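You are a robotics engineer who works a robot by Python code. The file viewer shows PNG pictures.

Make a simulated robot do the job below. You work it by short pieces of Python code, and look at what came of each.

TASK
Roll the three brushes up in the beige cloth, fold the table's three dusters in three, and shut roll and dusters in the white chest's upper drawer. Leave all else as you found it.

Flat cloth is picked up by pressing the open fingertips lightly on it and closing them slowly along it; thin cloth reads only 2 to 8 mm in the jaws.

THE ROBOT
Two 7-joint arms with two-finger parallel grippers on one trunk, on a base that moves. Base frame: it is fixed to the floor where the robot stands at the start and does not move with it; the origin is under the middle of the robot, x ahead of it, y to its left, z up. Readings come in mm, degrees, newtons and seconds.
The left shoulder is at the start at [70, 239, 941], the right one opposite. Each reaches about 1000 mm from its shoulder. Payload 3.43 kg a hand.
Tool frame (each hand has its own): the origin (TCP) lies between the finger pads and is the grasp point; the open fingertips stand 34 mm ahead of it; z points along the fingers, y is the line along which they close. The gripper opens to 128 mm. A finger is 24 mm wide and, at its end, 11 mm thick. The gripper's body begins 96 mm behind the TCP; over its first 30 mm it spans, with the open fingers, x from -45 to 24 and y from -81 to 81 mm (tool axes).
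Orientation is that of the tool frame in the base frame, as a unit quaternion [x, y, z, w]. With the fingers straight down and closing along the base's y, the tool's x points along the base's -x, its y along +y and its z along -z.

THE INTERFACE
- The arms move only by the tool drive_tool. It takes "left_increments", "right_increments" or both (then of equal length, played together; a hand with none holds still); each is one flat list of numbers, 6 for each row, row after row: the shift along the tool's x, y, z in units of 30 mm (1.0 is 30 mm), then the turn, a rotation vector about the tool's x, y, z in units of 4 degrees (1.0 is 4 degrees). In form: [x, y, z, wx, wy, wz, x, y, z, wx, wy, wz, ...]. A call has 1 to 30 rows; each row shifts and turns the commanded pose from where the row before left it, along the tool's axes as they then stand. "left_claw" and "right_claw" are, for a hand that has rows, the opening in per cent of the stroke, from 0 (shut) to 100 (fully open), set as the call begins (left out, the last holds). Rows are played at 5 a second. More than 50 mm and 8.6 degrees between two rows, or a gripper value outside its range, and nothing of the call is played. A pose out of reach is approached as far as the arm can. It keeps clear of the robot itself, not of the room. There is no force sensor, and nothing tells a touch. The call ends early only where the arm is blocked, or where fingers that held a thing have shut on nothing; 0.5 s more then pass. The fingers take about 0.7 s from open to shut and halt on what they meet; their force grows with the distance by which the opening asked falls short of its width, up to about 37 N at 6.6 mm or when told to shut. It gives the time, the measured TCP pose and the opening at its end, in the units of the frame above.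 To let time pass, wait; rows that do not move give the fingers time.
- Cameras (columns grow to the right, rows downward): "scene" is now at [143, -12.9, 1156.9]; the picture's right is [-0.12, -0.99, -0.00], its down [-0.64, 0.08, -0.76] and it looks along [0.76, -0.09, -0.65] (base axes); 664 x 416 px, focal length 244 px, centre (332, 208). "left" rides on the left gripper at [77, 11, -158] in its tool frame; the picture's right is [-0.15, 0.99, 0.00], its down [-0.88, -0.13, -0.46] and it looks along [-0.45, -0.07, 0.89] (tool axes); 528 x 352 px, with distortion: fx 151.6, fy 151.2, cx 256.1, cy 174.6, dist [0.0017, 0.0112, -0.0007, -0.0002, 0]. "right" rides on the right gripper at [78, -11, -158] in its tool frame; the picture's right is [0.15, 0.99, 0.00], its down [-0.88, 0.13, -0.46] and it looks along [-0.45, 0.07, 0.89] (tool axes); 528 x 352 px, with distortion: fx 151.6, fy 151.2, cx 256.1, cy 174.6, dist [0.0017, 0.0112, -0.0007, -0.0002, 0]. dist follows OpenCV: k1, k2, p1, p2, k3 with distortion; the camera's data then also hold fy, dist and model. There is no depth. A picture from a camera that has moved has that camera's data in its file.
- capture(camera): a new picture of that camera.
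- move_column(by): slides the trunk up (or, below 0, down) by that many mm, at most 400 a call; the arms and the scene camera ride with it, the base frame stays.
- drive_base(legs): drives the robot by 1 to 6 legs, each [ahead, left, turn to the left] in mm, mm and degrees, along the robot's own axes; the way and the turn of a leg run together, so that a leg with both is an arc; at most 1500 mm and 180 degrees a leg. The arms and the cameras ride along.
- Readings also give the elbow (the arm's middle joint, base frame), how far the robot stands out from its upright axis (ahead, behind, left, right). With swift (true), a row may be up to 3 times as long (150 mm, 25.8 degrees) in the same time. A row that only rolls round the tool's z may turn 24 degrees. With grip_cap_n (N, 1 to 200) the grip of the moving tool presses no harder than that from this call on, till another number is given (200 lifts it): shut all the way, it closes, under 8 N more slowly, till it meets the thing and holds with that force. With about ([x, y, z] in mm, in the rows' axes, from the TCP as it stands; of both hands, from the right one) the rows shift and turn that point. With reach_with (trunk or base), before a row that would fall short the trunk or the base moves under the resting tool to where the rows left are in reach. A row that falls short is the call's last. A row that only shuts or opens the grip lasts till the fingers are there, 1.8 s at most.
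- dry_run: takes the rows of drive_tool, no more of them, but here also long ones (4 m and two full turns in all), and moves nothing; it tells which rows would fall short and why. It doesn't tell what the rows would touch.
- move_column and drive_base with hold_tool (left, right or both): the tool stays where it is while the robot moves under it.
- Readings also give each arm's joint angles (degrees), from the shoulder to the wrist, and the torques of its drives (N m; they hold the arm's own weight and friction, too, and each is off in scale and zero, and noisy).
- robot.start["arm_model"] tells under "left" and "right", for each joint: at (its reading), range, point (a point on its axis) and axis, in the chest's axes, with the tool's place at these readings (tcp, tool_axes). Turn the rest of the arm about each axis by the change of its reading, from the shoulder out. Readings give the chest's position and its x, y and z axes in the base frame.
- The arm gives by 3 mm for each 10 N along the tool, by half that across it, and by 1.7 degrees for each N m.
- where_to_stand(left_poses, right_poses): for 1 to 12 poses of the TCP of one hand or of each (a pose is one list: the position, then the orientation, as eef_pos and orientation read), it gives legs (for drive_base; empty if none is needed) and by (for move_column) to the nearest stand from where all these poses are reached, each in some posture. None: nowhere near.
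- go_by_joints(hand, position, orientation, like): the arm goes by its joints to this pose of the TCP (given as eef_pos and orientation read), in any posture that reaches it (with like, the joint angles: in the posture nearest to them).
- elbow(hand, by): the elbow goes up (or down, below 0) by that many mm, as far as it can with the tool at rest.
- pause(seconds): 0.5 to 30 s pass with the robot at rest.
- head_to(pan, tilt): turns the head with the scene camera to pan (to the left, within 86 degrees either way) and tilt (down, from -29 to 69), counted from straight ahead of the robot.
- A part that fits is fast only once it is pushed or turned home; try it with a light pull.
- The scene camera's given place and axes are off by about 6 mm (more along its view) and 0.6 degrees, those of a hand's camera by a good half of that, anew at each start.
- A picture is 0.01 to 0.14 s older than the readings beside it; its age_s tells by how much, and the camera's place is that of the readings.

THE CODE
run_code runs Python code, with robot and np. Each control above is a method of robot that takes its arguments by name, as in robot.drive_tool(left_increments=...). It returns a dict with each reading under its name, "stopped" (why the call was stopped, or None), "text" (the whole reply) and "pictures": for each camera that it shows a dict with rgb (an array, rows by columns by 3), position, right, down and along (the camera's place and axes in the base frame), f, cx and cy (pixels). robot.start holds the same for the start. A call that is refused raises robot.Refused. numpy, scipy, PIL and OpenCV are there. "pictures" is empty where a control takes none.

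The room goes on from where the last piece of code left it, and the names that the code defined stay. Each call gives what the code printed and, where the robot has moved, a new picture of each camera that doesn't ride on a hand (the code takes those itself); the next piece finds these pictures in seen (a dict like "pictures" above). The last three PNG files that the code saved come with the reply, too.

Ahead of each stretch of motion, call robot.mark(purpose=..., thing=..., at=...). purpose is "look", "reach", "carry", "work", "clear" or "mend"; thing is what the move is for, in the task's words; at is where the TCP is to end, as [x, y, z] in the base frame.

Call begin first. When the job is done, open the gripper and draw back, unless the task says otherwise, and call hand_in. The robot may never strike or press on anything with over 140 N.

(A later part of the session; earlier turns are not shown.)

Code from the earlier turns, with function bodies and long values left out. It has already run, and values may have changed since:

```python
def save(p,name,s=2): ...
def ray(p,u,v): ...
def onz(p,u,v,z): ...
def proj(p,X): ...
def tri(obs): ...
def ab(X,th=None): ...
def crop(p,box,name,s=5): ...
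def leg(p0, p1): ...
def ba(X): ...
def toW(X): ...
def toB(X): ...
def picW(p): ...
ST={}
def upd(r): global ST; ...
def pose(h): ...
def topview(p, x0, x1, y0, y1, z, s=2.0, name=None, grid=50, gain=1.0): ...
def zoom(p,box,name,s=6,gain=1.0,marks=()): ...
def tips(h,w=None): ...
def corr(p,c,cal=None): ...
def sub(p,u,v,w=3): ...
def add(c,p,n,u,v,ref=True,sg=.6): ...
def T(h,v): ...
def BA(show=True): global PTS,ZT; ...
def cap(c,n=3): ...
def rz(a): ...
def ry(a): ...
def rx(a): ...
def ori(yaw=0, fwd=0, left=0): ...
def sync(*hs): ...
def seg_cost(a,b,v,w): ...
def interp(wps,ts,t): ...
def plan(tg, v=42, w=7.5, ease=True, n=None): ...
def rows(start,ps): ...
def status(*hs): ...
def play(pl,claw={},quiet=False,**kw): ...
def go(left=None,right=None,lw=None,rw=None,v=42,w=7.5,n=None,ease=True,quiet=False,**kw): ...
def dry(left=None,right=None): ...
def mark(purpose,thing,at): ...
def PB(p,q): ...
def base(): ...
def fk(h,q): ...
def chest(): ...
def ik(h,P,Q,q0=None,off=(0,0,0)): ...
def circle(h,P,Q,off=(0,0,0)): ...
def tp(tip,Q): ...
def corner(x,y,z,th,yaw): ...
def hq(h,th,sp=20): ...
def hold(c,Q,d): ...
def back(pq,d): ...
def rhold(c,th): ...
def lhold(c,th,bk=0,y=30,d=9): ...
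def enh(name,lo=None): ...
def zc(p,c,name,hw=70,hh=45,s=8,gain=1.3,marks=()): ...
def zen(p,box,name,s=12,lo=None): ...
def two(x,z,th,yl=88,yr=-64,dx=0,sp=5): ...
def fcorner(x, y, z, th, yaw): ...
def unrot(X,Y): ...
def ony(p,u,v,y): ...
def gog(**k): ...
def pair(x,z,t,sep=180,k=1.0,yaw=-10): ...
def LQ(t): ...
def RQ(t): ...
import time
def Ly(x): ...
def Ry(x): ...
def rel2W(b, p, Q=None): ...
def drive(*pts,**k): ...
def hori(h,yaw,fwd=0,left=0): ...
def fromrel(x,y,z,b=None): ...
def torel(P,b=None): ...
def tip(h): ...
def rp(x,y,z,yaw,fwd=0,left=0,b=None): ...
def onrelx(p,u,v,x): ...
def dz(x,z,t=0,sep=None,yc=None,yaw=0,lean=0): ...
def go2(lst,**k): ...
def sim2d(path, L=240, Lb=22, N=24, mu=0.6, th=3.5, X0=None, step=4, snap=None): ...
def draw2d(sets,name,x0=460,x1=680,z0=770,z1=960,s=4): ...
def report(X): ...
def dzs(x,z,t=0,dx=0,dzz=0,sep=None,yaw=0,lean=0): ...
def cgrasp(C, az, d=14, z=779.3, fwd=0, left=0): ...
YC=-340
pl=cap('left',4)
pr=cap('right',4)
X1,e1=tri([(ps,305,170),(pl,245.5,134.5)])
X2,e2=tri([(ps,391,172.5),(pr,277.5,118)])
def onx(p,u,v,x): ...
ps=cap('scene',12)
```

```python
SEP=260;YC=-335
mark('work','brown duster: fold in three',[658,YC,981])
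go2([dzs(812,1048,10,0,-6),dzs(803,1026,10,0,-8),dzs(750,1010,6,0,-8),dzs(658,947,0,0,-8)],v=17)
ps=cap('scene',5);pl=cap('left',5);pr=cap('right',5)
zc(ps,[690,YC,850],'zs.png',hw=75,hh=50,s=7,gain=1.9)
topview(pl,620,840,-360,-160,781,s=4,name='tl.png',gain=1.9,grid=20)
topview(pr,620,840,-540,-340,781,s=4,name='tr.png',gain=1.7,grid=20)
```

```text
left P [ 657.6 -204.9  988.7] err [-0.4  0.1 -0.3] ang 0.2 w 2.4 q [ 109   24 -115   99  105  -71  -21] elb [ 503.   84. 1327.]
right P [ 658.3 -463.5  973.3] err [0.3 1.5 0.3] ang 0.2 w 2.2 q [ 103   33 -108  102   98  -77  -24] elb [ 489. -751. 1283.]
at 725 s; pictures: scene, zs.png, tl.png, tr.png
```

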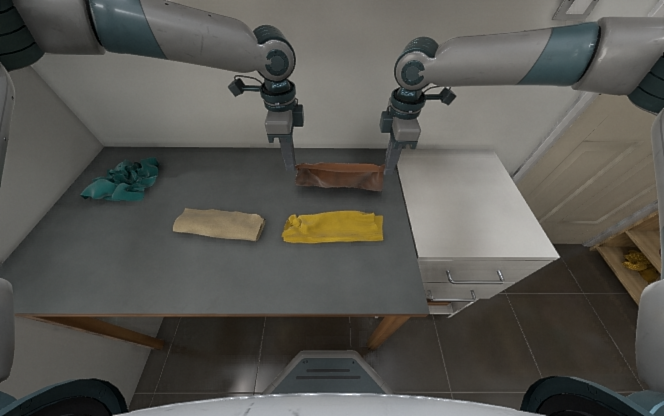

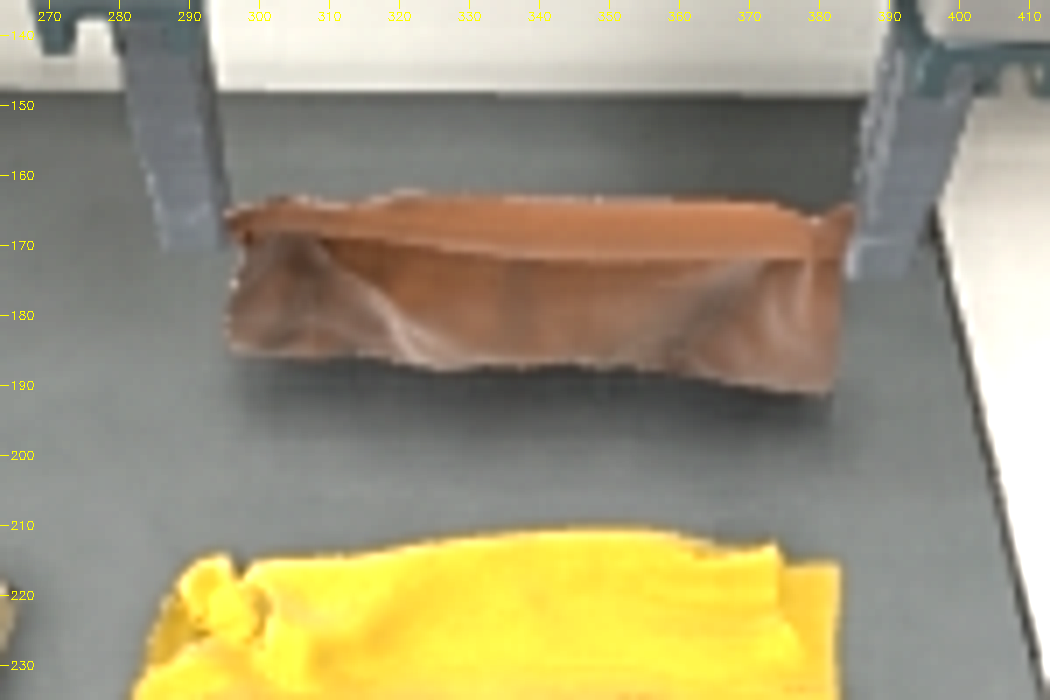

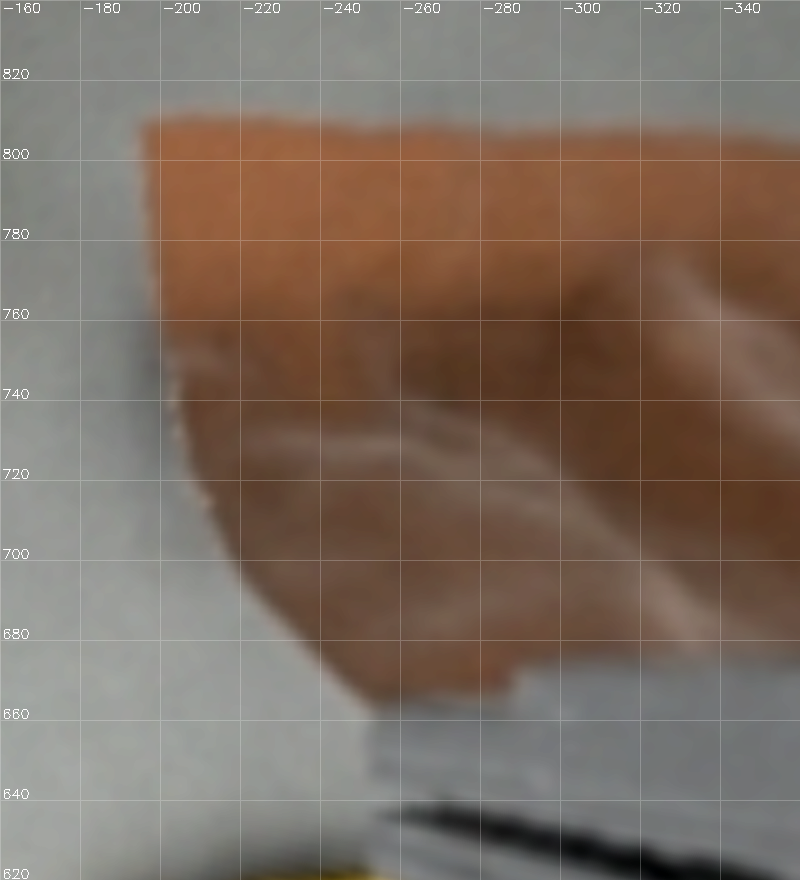

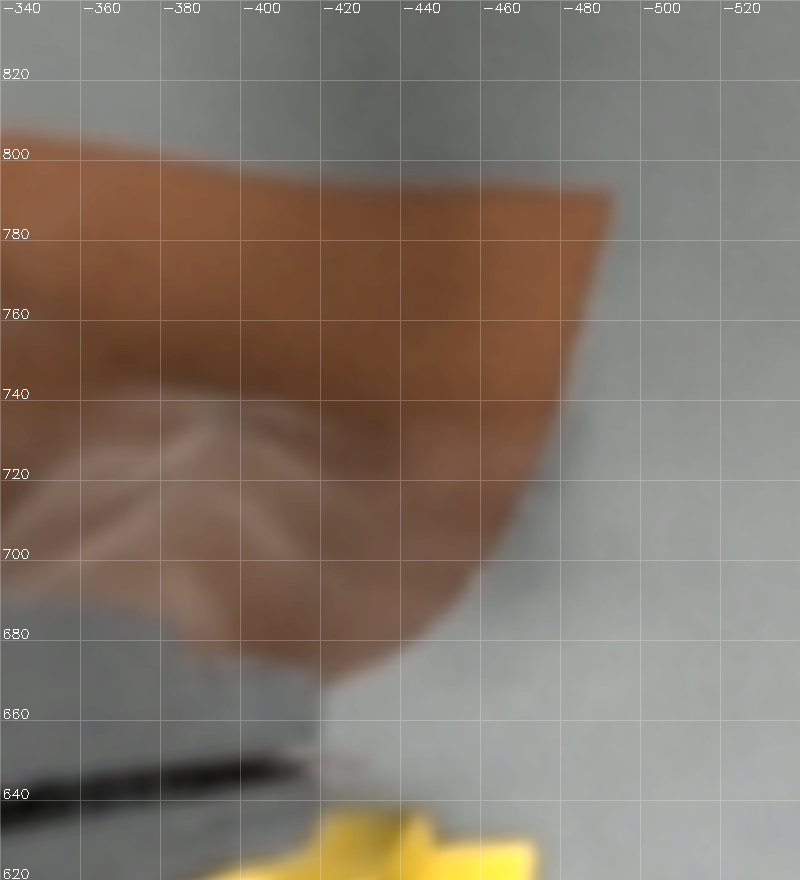

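```python
S0=sim2d([(803,1026),(750,1010),(658,947)],L=245,Lb=20,mu=1.5);print(S0[-1][0])
res=[]
for leg2,leg3 in [([(658,947),(700,932),(812,848)],[(812,848),(796,828),(760,808),(735,806)]),([(658,947),(690,940),(745,900),(815,846)],[(815,846),(798,826),(760,808),(735,806)]),([(658,947),(815,846)],[(815,846),(798,826),(760,808),(735,806)])]:
    a=sim2d(leg2,L=245,Lb=20,mu=1.5,X0=S0[-1]);b=sim2d(leg3,L=245,Lb=20,mu=1.5,X0=a[-1])
    print(report(a[-1]),'|',report(b[-8]),'|',report(b[-1]))
    res+=[a[-1],b[-1]]
draw2d([S0[-1]]+res[:4],'sim.png',x0=640,x1=860)
```

```text
[802.3 780. ]
edge 802 fold1 712 (W1 90, s=90) fold2 812 (W2 100, s=240) | edge 802 fold1 712 (W1 90, s=90) fold2 802 (W2 90, s=190) | edge 802 fold1 712 (W1 90, s=90) fold2 790 (W2 78, s=180)
edge 802 fold1 711 (W1 91, s=90) fold2 815 (W2 104, s=240) | edge 802 fold1 711 (W1 91, s=90) fold2 801 (W2 89, s=200) | edge 802 fold1 711 (W1 91, s=90) fold2 788 (W2 76, s=180)
edge 802 fold1 711 (W1 91, s=90) fold2 815 (W2 104, s=240) | edge 802 fold1 711 (W1 91, s=90) fold2 801 (W2 90, s=200) | edge 802 fold1 711 (W1 91, s=90) fold2 788 (W2 76, s=180)
at 725 s; pictures: sim.png
```

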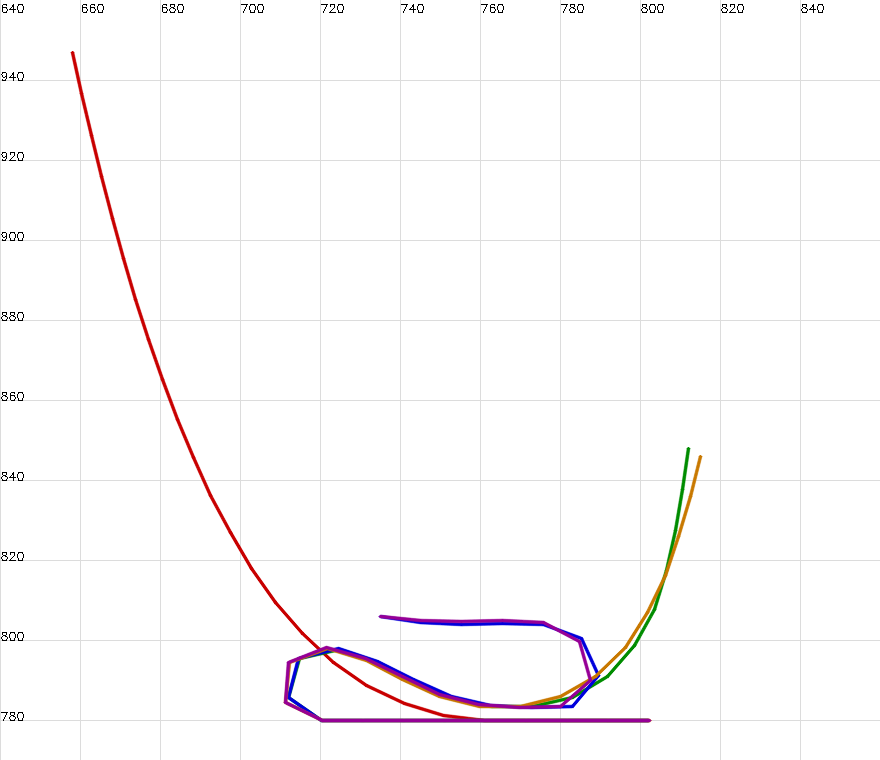

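```python
go2([dzs(700,930,2,-2,-8),dzs(811,848,10,-7,-8)],v=17)
ps=cap('scene',5);pl=cap('left',5);pr=cap('right',5)
zc(ps,[750,YC,810],'zs.png',hw=65,hh=35,s=8,gain=1.9)
topview(pl,660,860,-360,-160,785,s=4,name='tl.png',gain=1.9,grid=20)
topview(pr,660,860,-540,-340,785,s=4,name='tr.png',gain=1.7,grid=20)
```

```text
left P [ 811.8 -205.2  889.5] err [-0.3 -0.2  0. ] ang 0.2 w 2.4 q [  96   15 -116   70   96  -62  -36] elb [ 538.   20. 1239.]
right P [ 798.3 -463.3  873.6] err [0.2 1.7 0.1] ang 0.2 w 2.2 q [  92   24 -110   76   88  -65  -36] elb [ 524. -691. 1213.]
at 728 s; pictures: scene, zs.png, tl.png, tr.png
```

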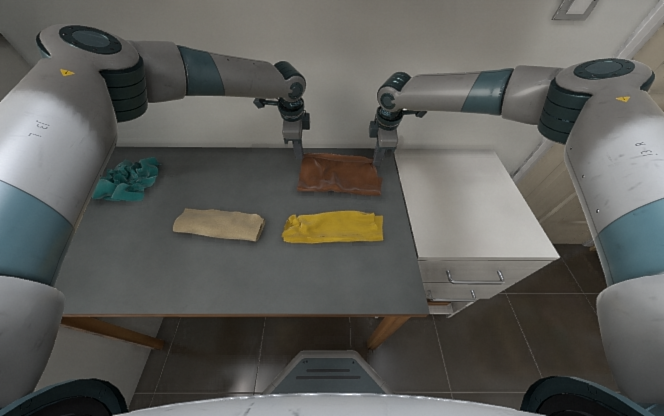

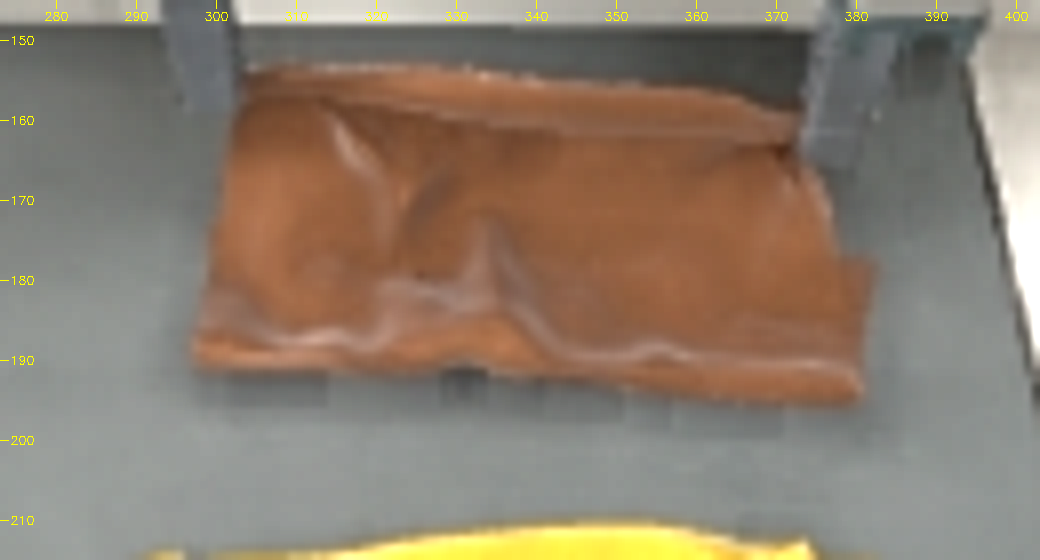

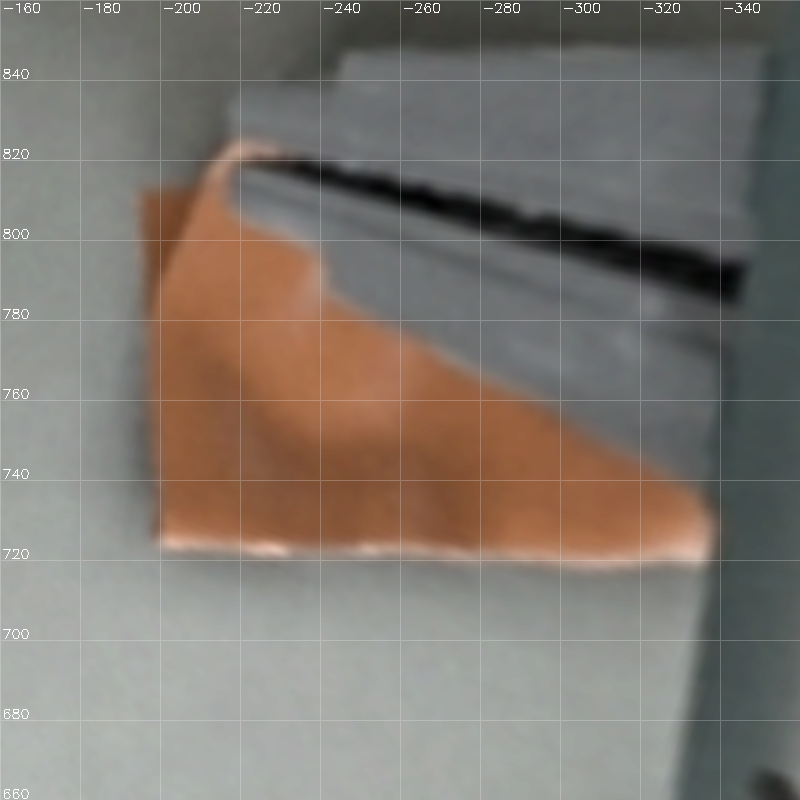

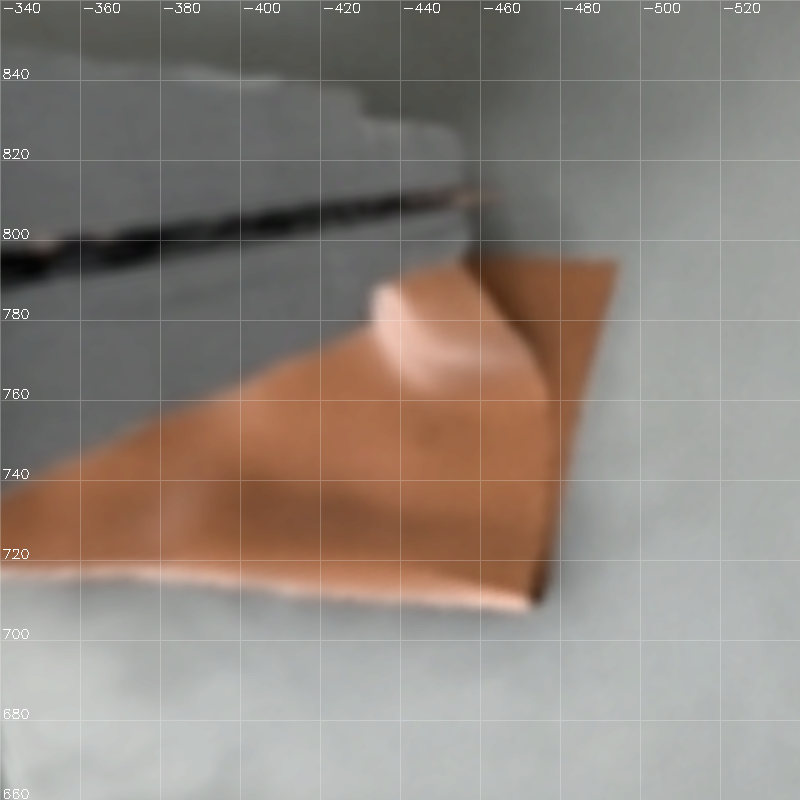

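```python
go2([dzs(795,828,2,-7,-6),dzs(762,810,-10,-6,-2),dzs(742,806,-18,-6,-1)],v=13,w=6)
ps=cap('scene',5);pl=cap('left',5);pr=cap('right',5)
zc(ps,[750,YC,810],'zs.png',hw=65,hh=35,s=8,gain=1.9)
topview(pl,660,860,-360,-160,790,s=4,name='tl.png',gain=1.9,grid=20)
topview(pr,660,860,-540,-340,790,s=4,name='tr.png',gain=1.7,grid=20)
```

```text
left P [ 759.  -205.7  838.8] err [ 0.5 -0.7 -0.5] ang 0.4 w 2.4 q [  86    7 -112   44  114  -86  -56] elb [ 544.  -44. 1167.]
right P [ 746.6 -463.5  837.6] err [0.1 1.5 0.3] ang 0.3 w 2.2 q [  85   16 -106   54  107  -87  -55] elb [ 537. -634. 1162.]
at 731 s; pictures: scene, zs.png, tl.png, tr.png
```

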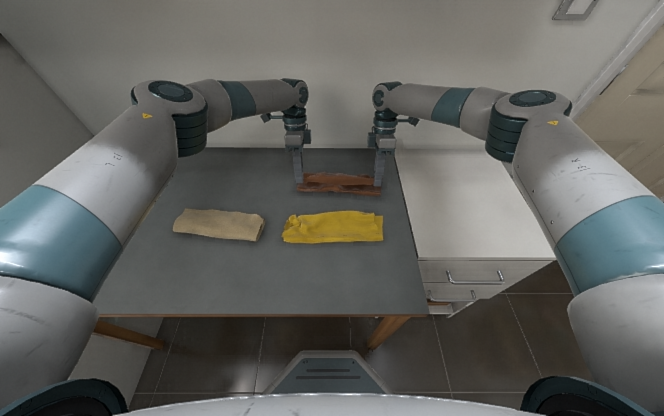

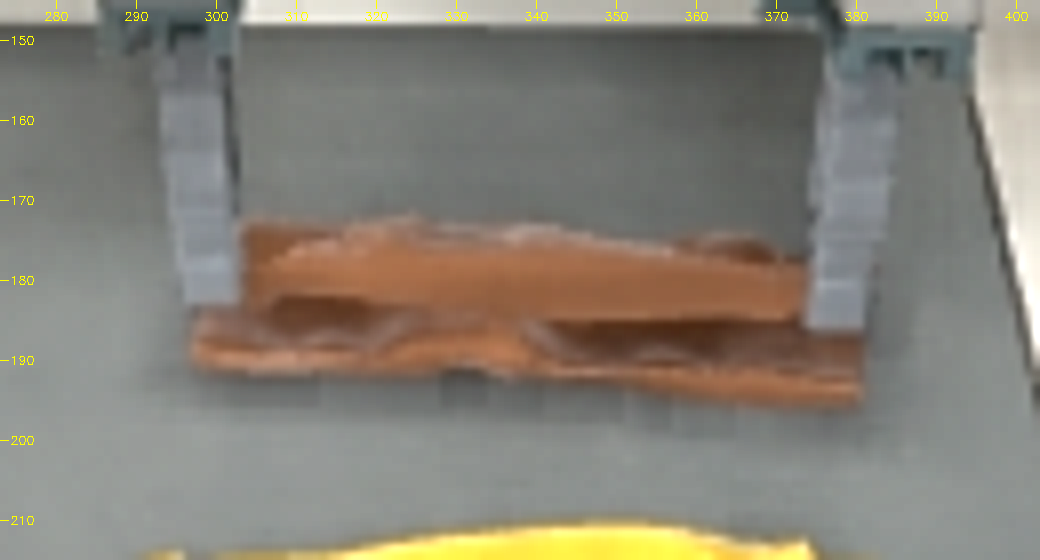

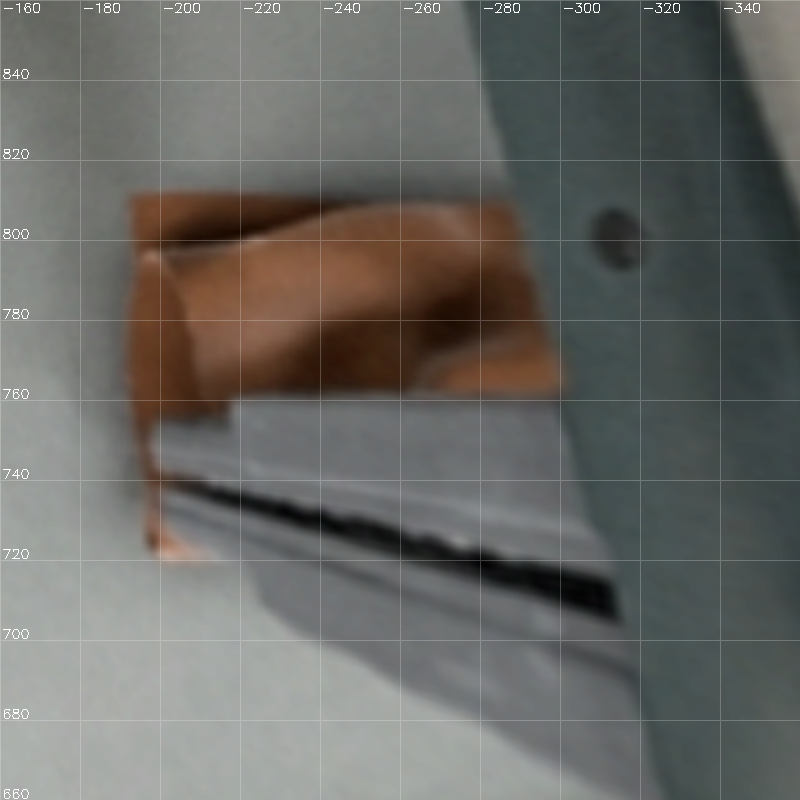

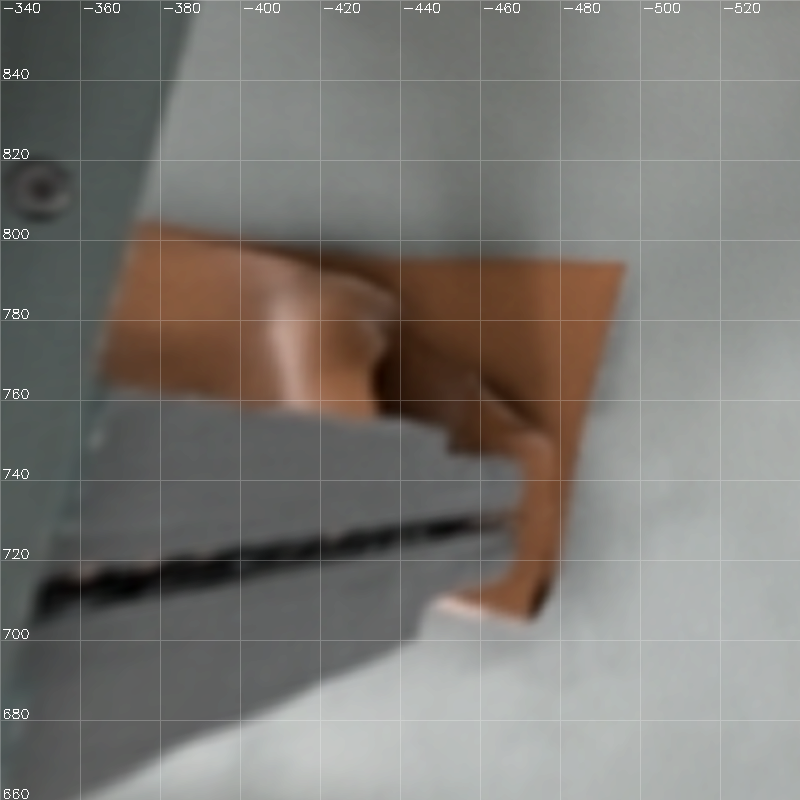

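```python
mark('clear','brown duster',[700,YC,900])
gog(left=[tp([746,-194,808],ori(-90,-18,0)),tp([742,-168,816],ori(-90,-16,0)),tp([700,-175,880],ori(-90,0,0))],
    right=[tp([735,-476,808],ori(90,-18,0)),tp([731,-502,816],ori(90,-16,0)),tp([690,-490,880],ori(90,0,0))],lw=30,rw=30,v=18)
ps=cap('scene',6);pl=cap('left',6);pr=cap('right',6)
zc(ps,[750,YC,800],'zs.png',hw=60,hh=28,s=9,gain=1.9)
topview(pl,680,840,-360,-160,790,s=4,name='tl.png',gain=1.9,grid=20)
topview(pr,680,840,-540,-340,790,s=4,name='tr.png',gain=1.7,grid=20)
```

```text
left P [ 700.1 -174.7  913. ] err [ 0.1  0.3 -1. ] ang 0.2 w 30.4 q [ 101   24 -117   90  100  -68  -28] elb [ 515.   85. 1272.]
right P [ 690.4 -488.8  914.2] err [0.4 1.2 0.2] ang 0.2 w 30.1 q [  96   33 -109   94   94  -74  -30] elb [ 494. -753. 1242.]
at 733 s; pictures: scene, zs.png, tl.png, tr.png
```

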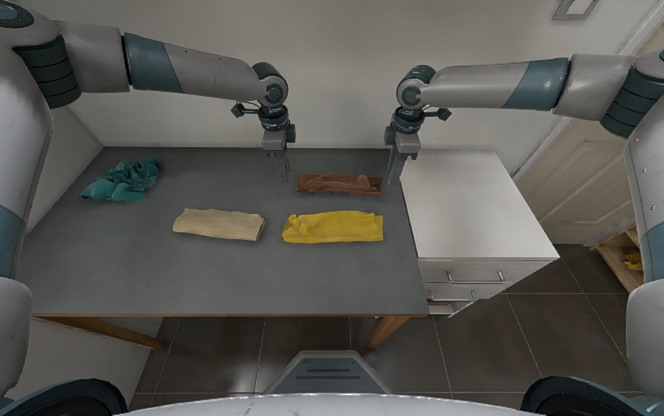

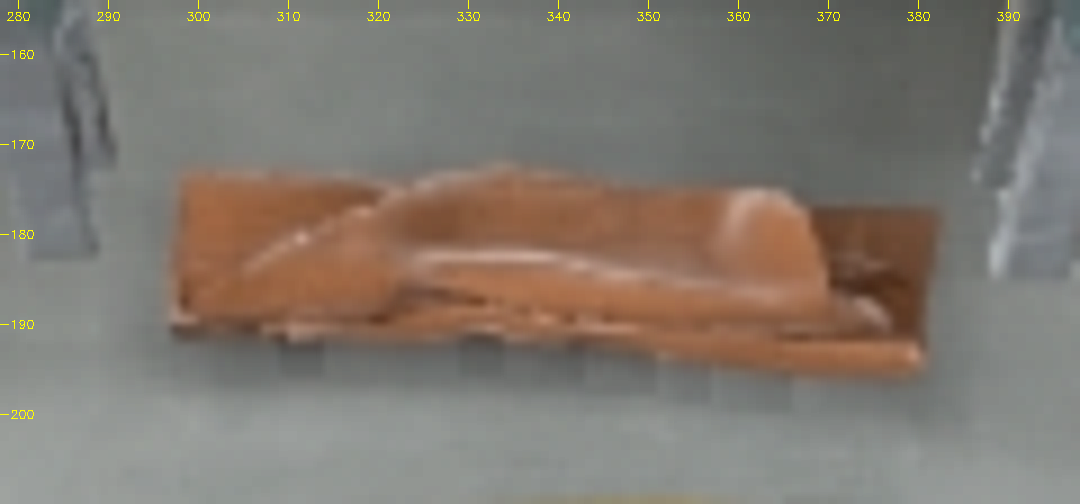

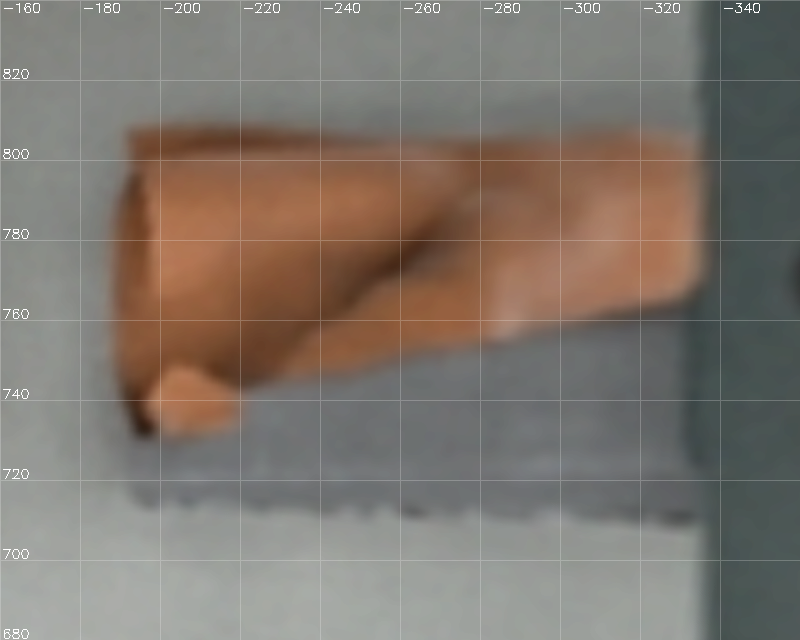

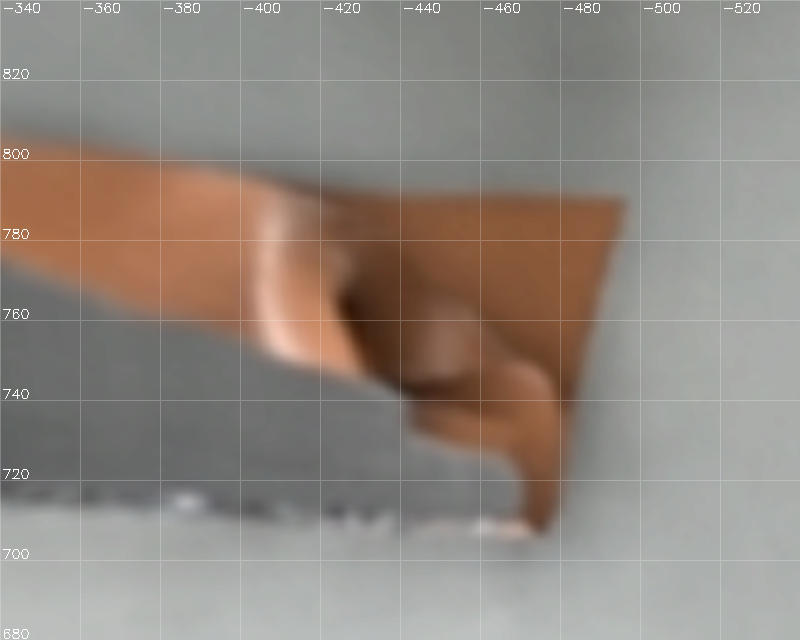

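```python
go(left=[tp([640,-215,885],ori(-90,0,0))],right=[tp([635,-455,885],ori(90,0,0))],v=30,quiet=True)
ps=cap('scene',8);pl=cap('left',8);pr=cap('right',8)
topview(pl,680,840,-380,-160,790,s=5,name='tl.png',gain=1.9,grid=20)
topview(pr,680,840,-520,-300,790,s=5,name='tr.png',gain=1.7,grid=20)
zc(ps,[750,YC,800],'zs.png',hw=55,hh=25,s=10,gain=1.9)
```

```text
at 735 s; pictures: scene, tl.png, tr.png, zs.png
```

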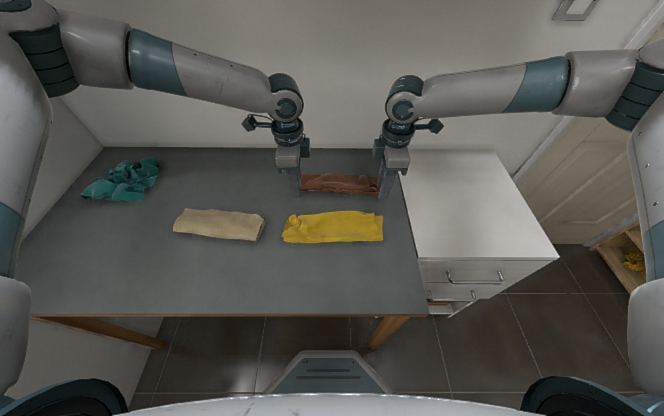

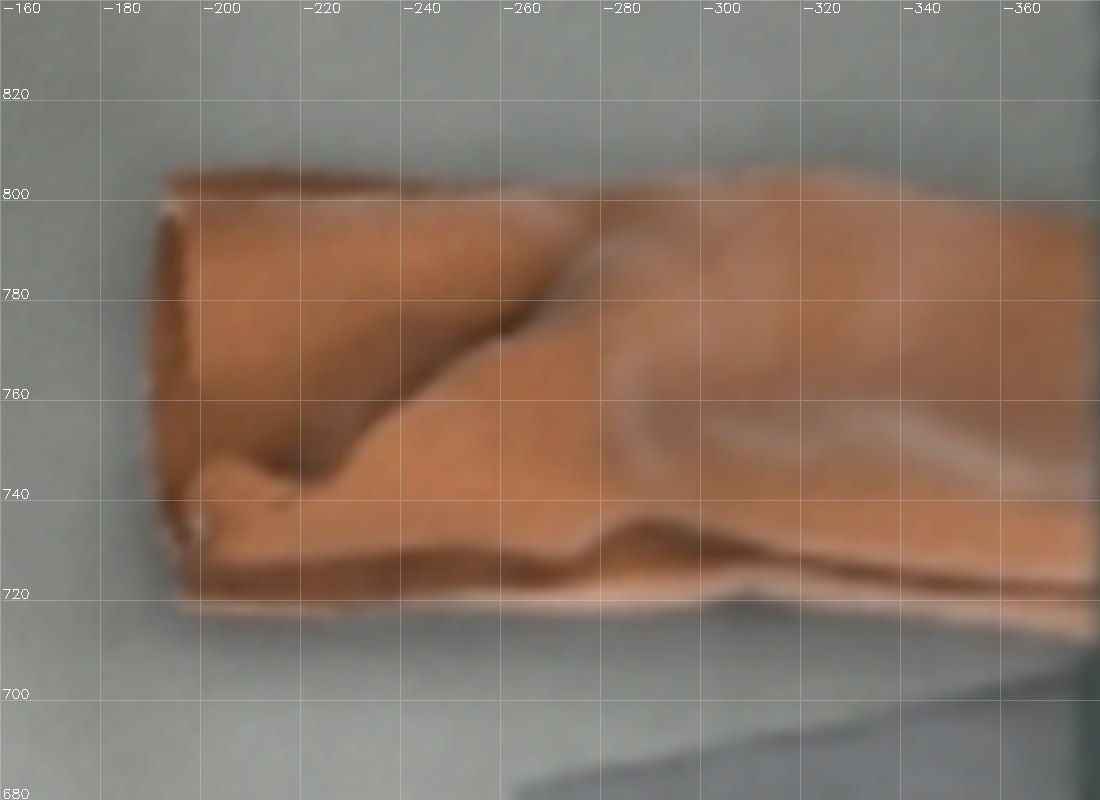

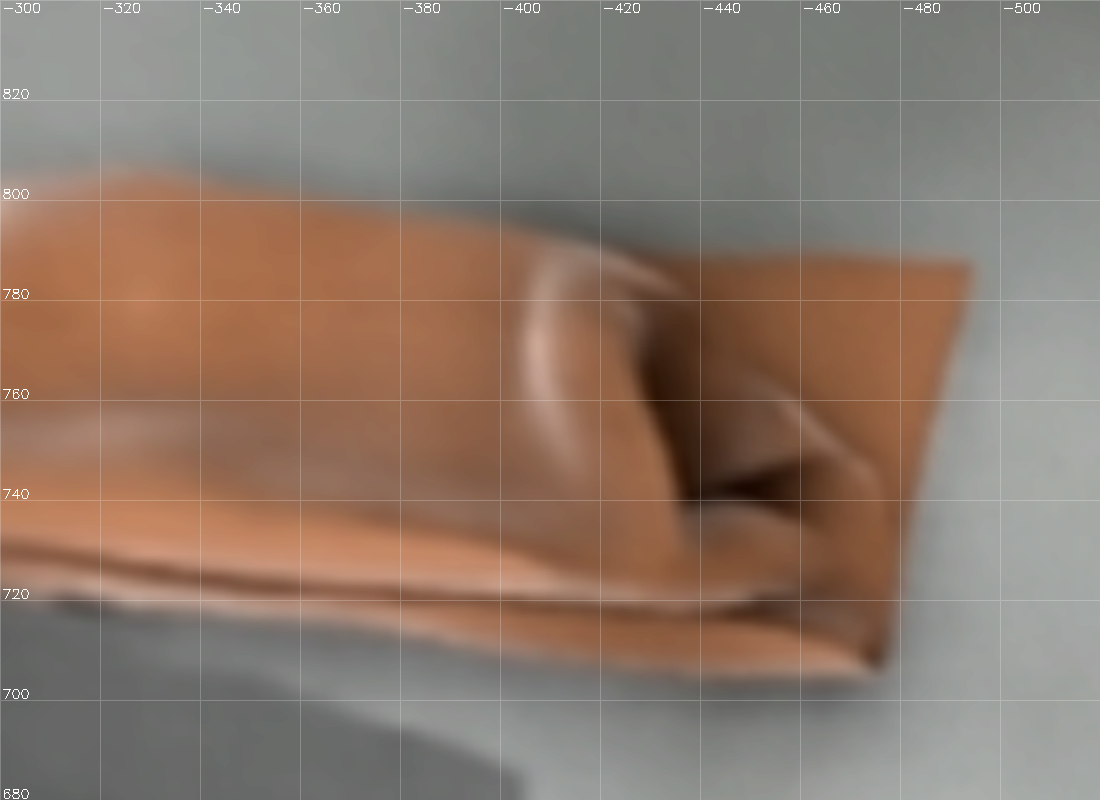

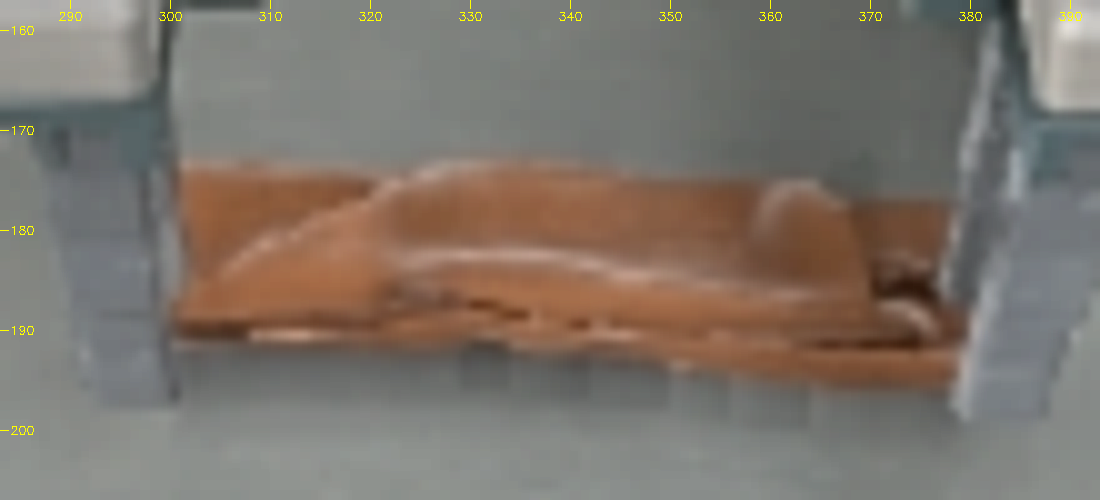

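```python
zc(pr,[745,-450,795],'zr.png',hw=36,hh=30,s=14,gain=1.9)
zoom(ps,(352,168,386,200),'zs.png',26,2.0)
for n,X in dict(tip=[735,-463,790],a=[740,-448,790],b=[720,-450,790],c=[724,-436,790],rid=[770,-408,790],e=[765,-425,790]).items():
    u,v=proj(pr,X);print(n,round(u,1),round(v,1),[(z,onz(pr,u,v,z)[:2].round().tolist(),proj(ps,onz(pr,u,v,z)).round(1).tolist()) for z in (788,798,808,818)])
```

```text
tip 201.3 130.2 [(788, [736.0, -463.0], [375.9, 188.4]), (798, [732.0, -465.0], [377.2, 187.1]), (808, [729.0, -467.0], [378.5, 185.8]), (818, [726.0, -470.0], [379.8, 184.4])]
a 198.7 138.1 [(788, [741.0, -447.0], [371.3, 187.3]), (798, [737.0, -450.0], [372.7, 186.0]), (808, [734.0, -453.0], [374.1, 184.7]), (818, [731.0, -456.0], [375.5, 183.4])]
b 209.7 138.5 [(788, [721.0, -449.0], [372.5, 191.8]), (798, [718.0, -452.0], [373.9, 190.4]), (808, [715.0, -455.0], [375.3, 189.0]), (818, [713.0, -458.0], [376.7, 187.5])]
c 207.5 145.6 [(788, [725.0, -435.0], [368.2, 190.8]), (798, [722.0, -439.0], [369.7, 189.5]), (808, [719.0, -442.0], [371.2, 188.1]), (818, [716.0, -445.0], [372.7, 186.7])]
rid 183.6 156.2 [(788, [771.0, -407.0], [358.8, 180.7]), (798, [766.0, -411.0], [360.5, 179.6]), (808, [762.0, -416.0], [362.1, 178.5]), (818, [758.0, -420.0], [363.9, 177.3])]
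e 185.7 148.2 [(788, [766.0, -424.0], [363.9, 181.8]), (798, [762.0, -428.0], [365.4, 180.7]), (808, [757.0, -432.0], [367.0, 179.5]), (818, [753.0, -435.0], [368.6, 178.4])]
at 735 s; pictures: zr.png, zs.png
```

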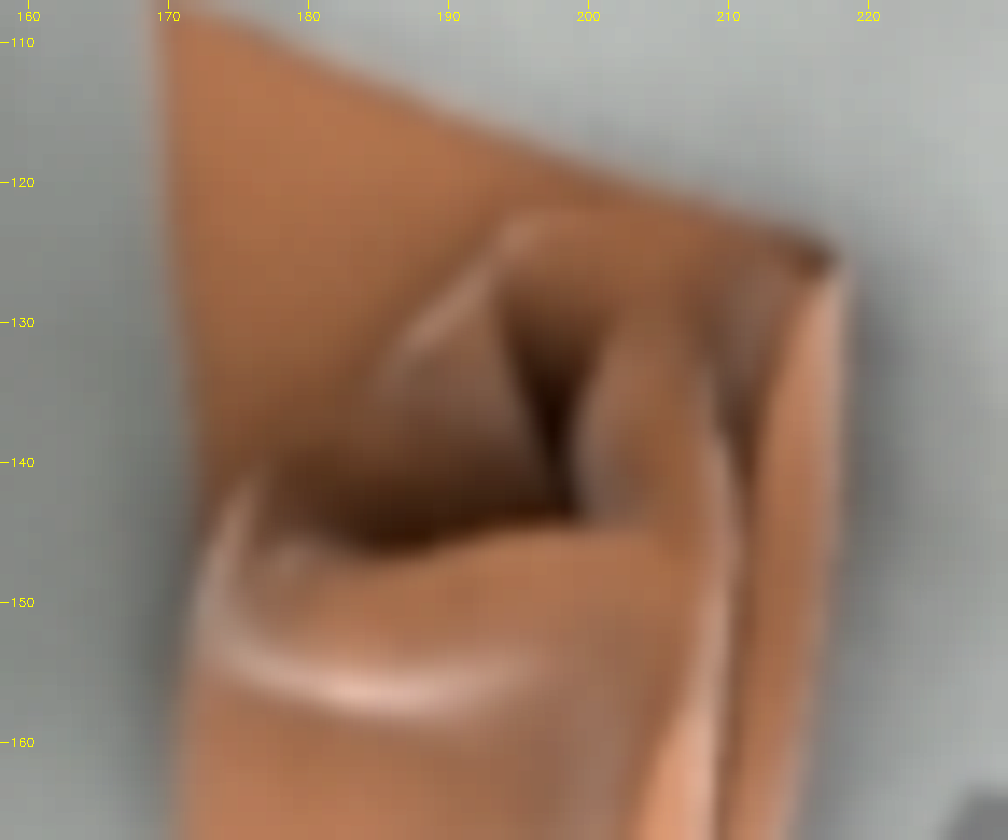

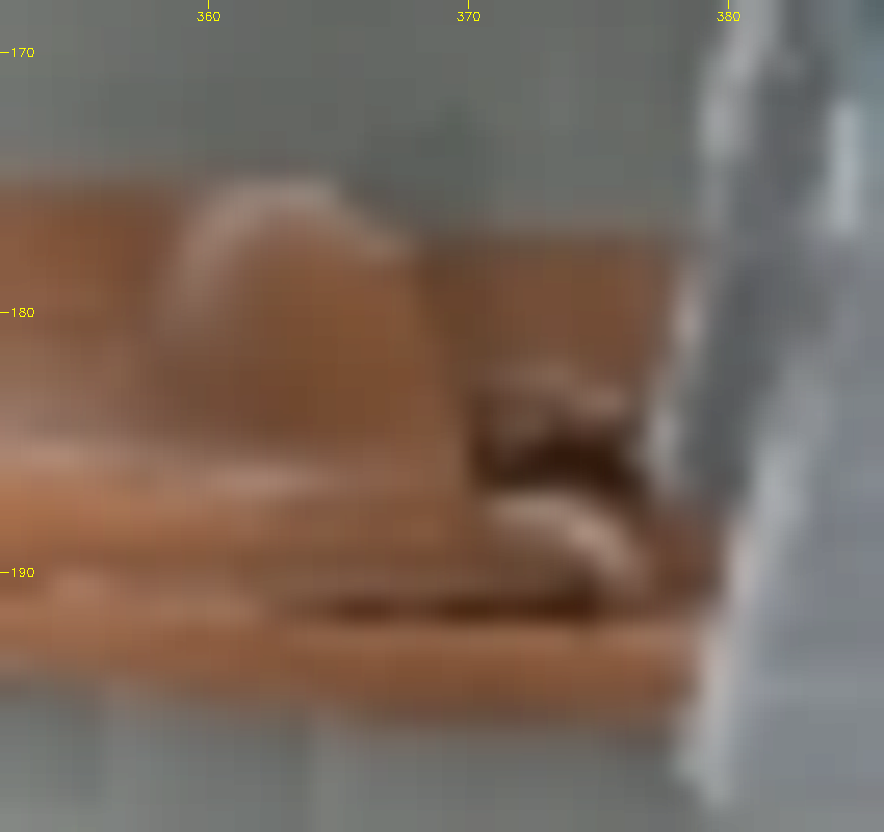

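```python
mark('work','brown duster: lay the top corner out',[730,-450,822])
go(right=[tp([722,-451,835],ori(90,0,0)),tp([730,-451,812],ori(90,0,0)),tp([730,-451,788.5],ori(90,0,0))],rw=27,v=28,quiet=True)
gog(rw=0,n=2,grip_cap_n=18)
if ST['right_grip_width']>0.8:
    gog(right=[tp([738,-458,815],ori(80,2,0)),tp([765,-476,852],ori(55,5,0))],v=15)
ps=cap('scene',6);pl=cap('left',4);pr=cap('right',6)
zc(ps,[750,YC,810],'zs.png',hw=60,hh=32,s=9,gain=1.9)
zc(pr,[750,-460,795],'zr.png',hw=55,hh=45,s=9,gain=1.9)
```

```text
right P [ 730.1 -450.2  822.3] err [ 0.1  0.8 -0.2] ang 0.2 w 2.5 q [  88   24 -111   80   92  -69  -34] elb [ 522. -691. 1184.]
right P [ 761.9 -474.9  885.9] err [-0.2  1.1  0. ] ang 0.3 w 2.5 q [  93   27 -109   81   91  -70    0] elb [ 515. -712. 1221.]
at 741 s; pictures: scene, zs.png, zr.png
```

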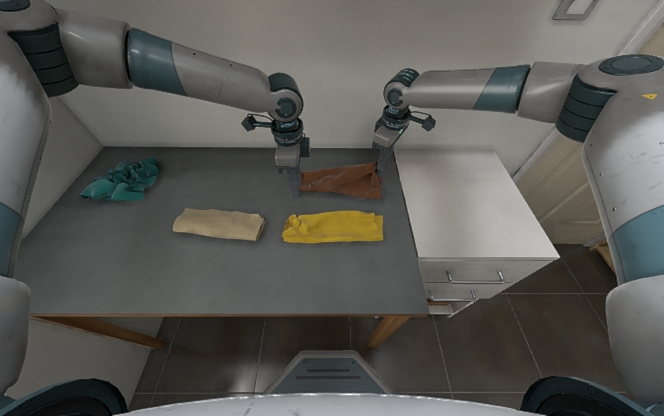

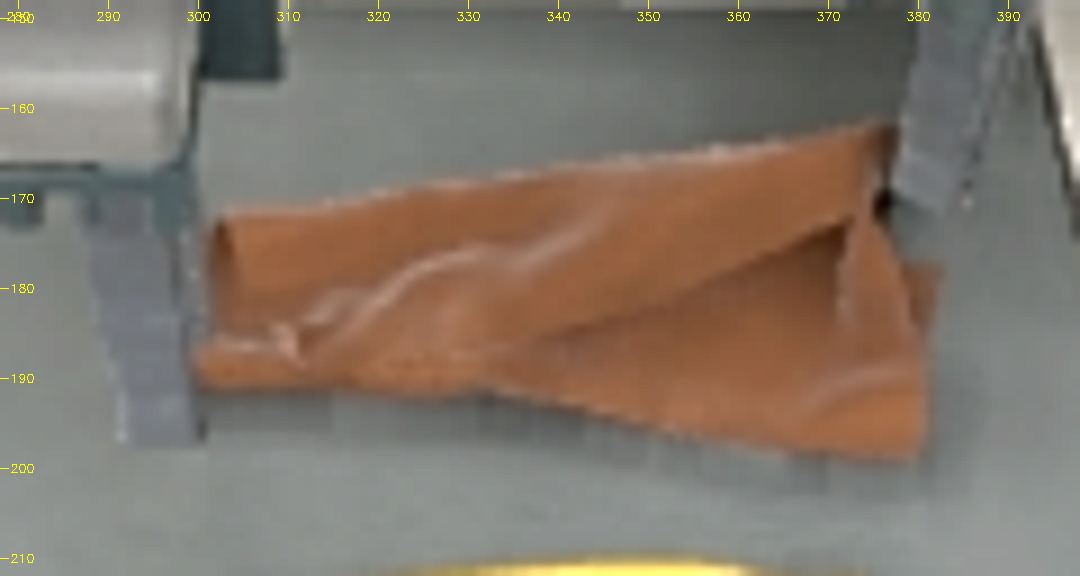

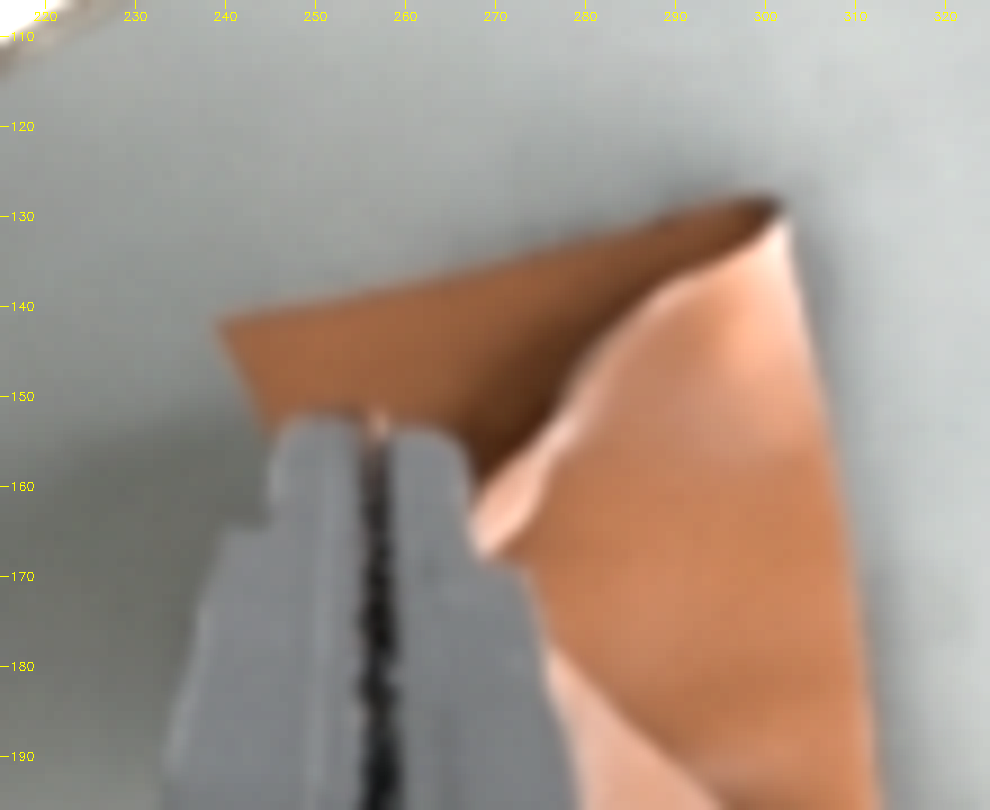

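```python
ps=cap('scene',16)
zoom(ps,(350,152,392,202),'zs.png',20,2.1)
topview(pl,680,840,-380,-160,790,s=5,name='tl.png',gain=1.9,grid=20)
topview(pr,660,840,-520,-340,785,s=5,name='tr.png',gain=1.7,grid=20)
```

```text
at 741 s; pictures: zs.png, tl.png, tr.png
```

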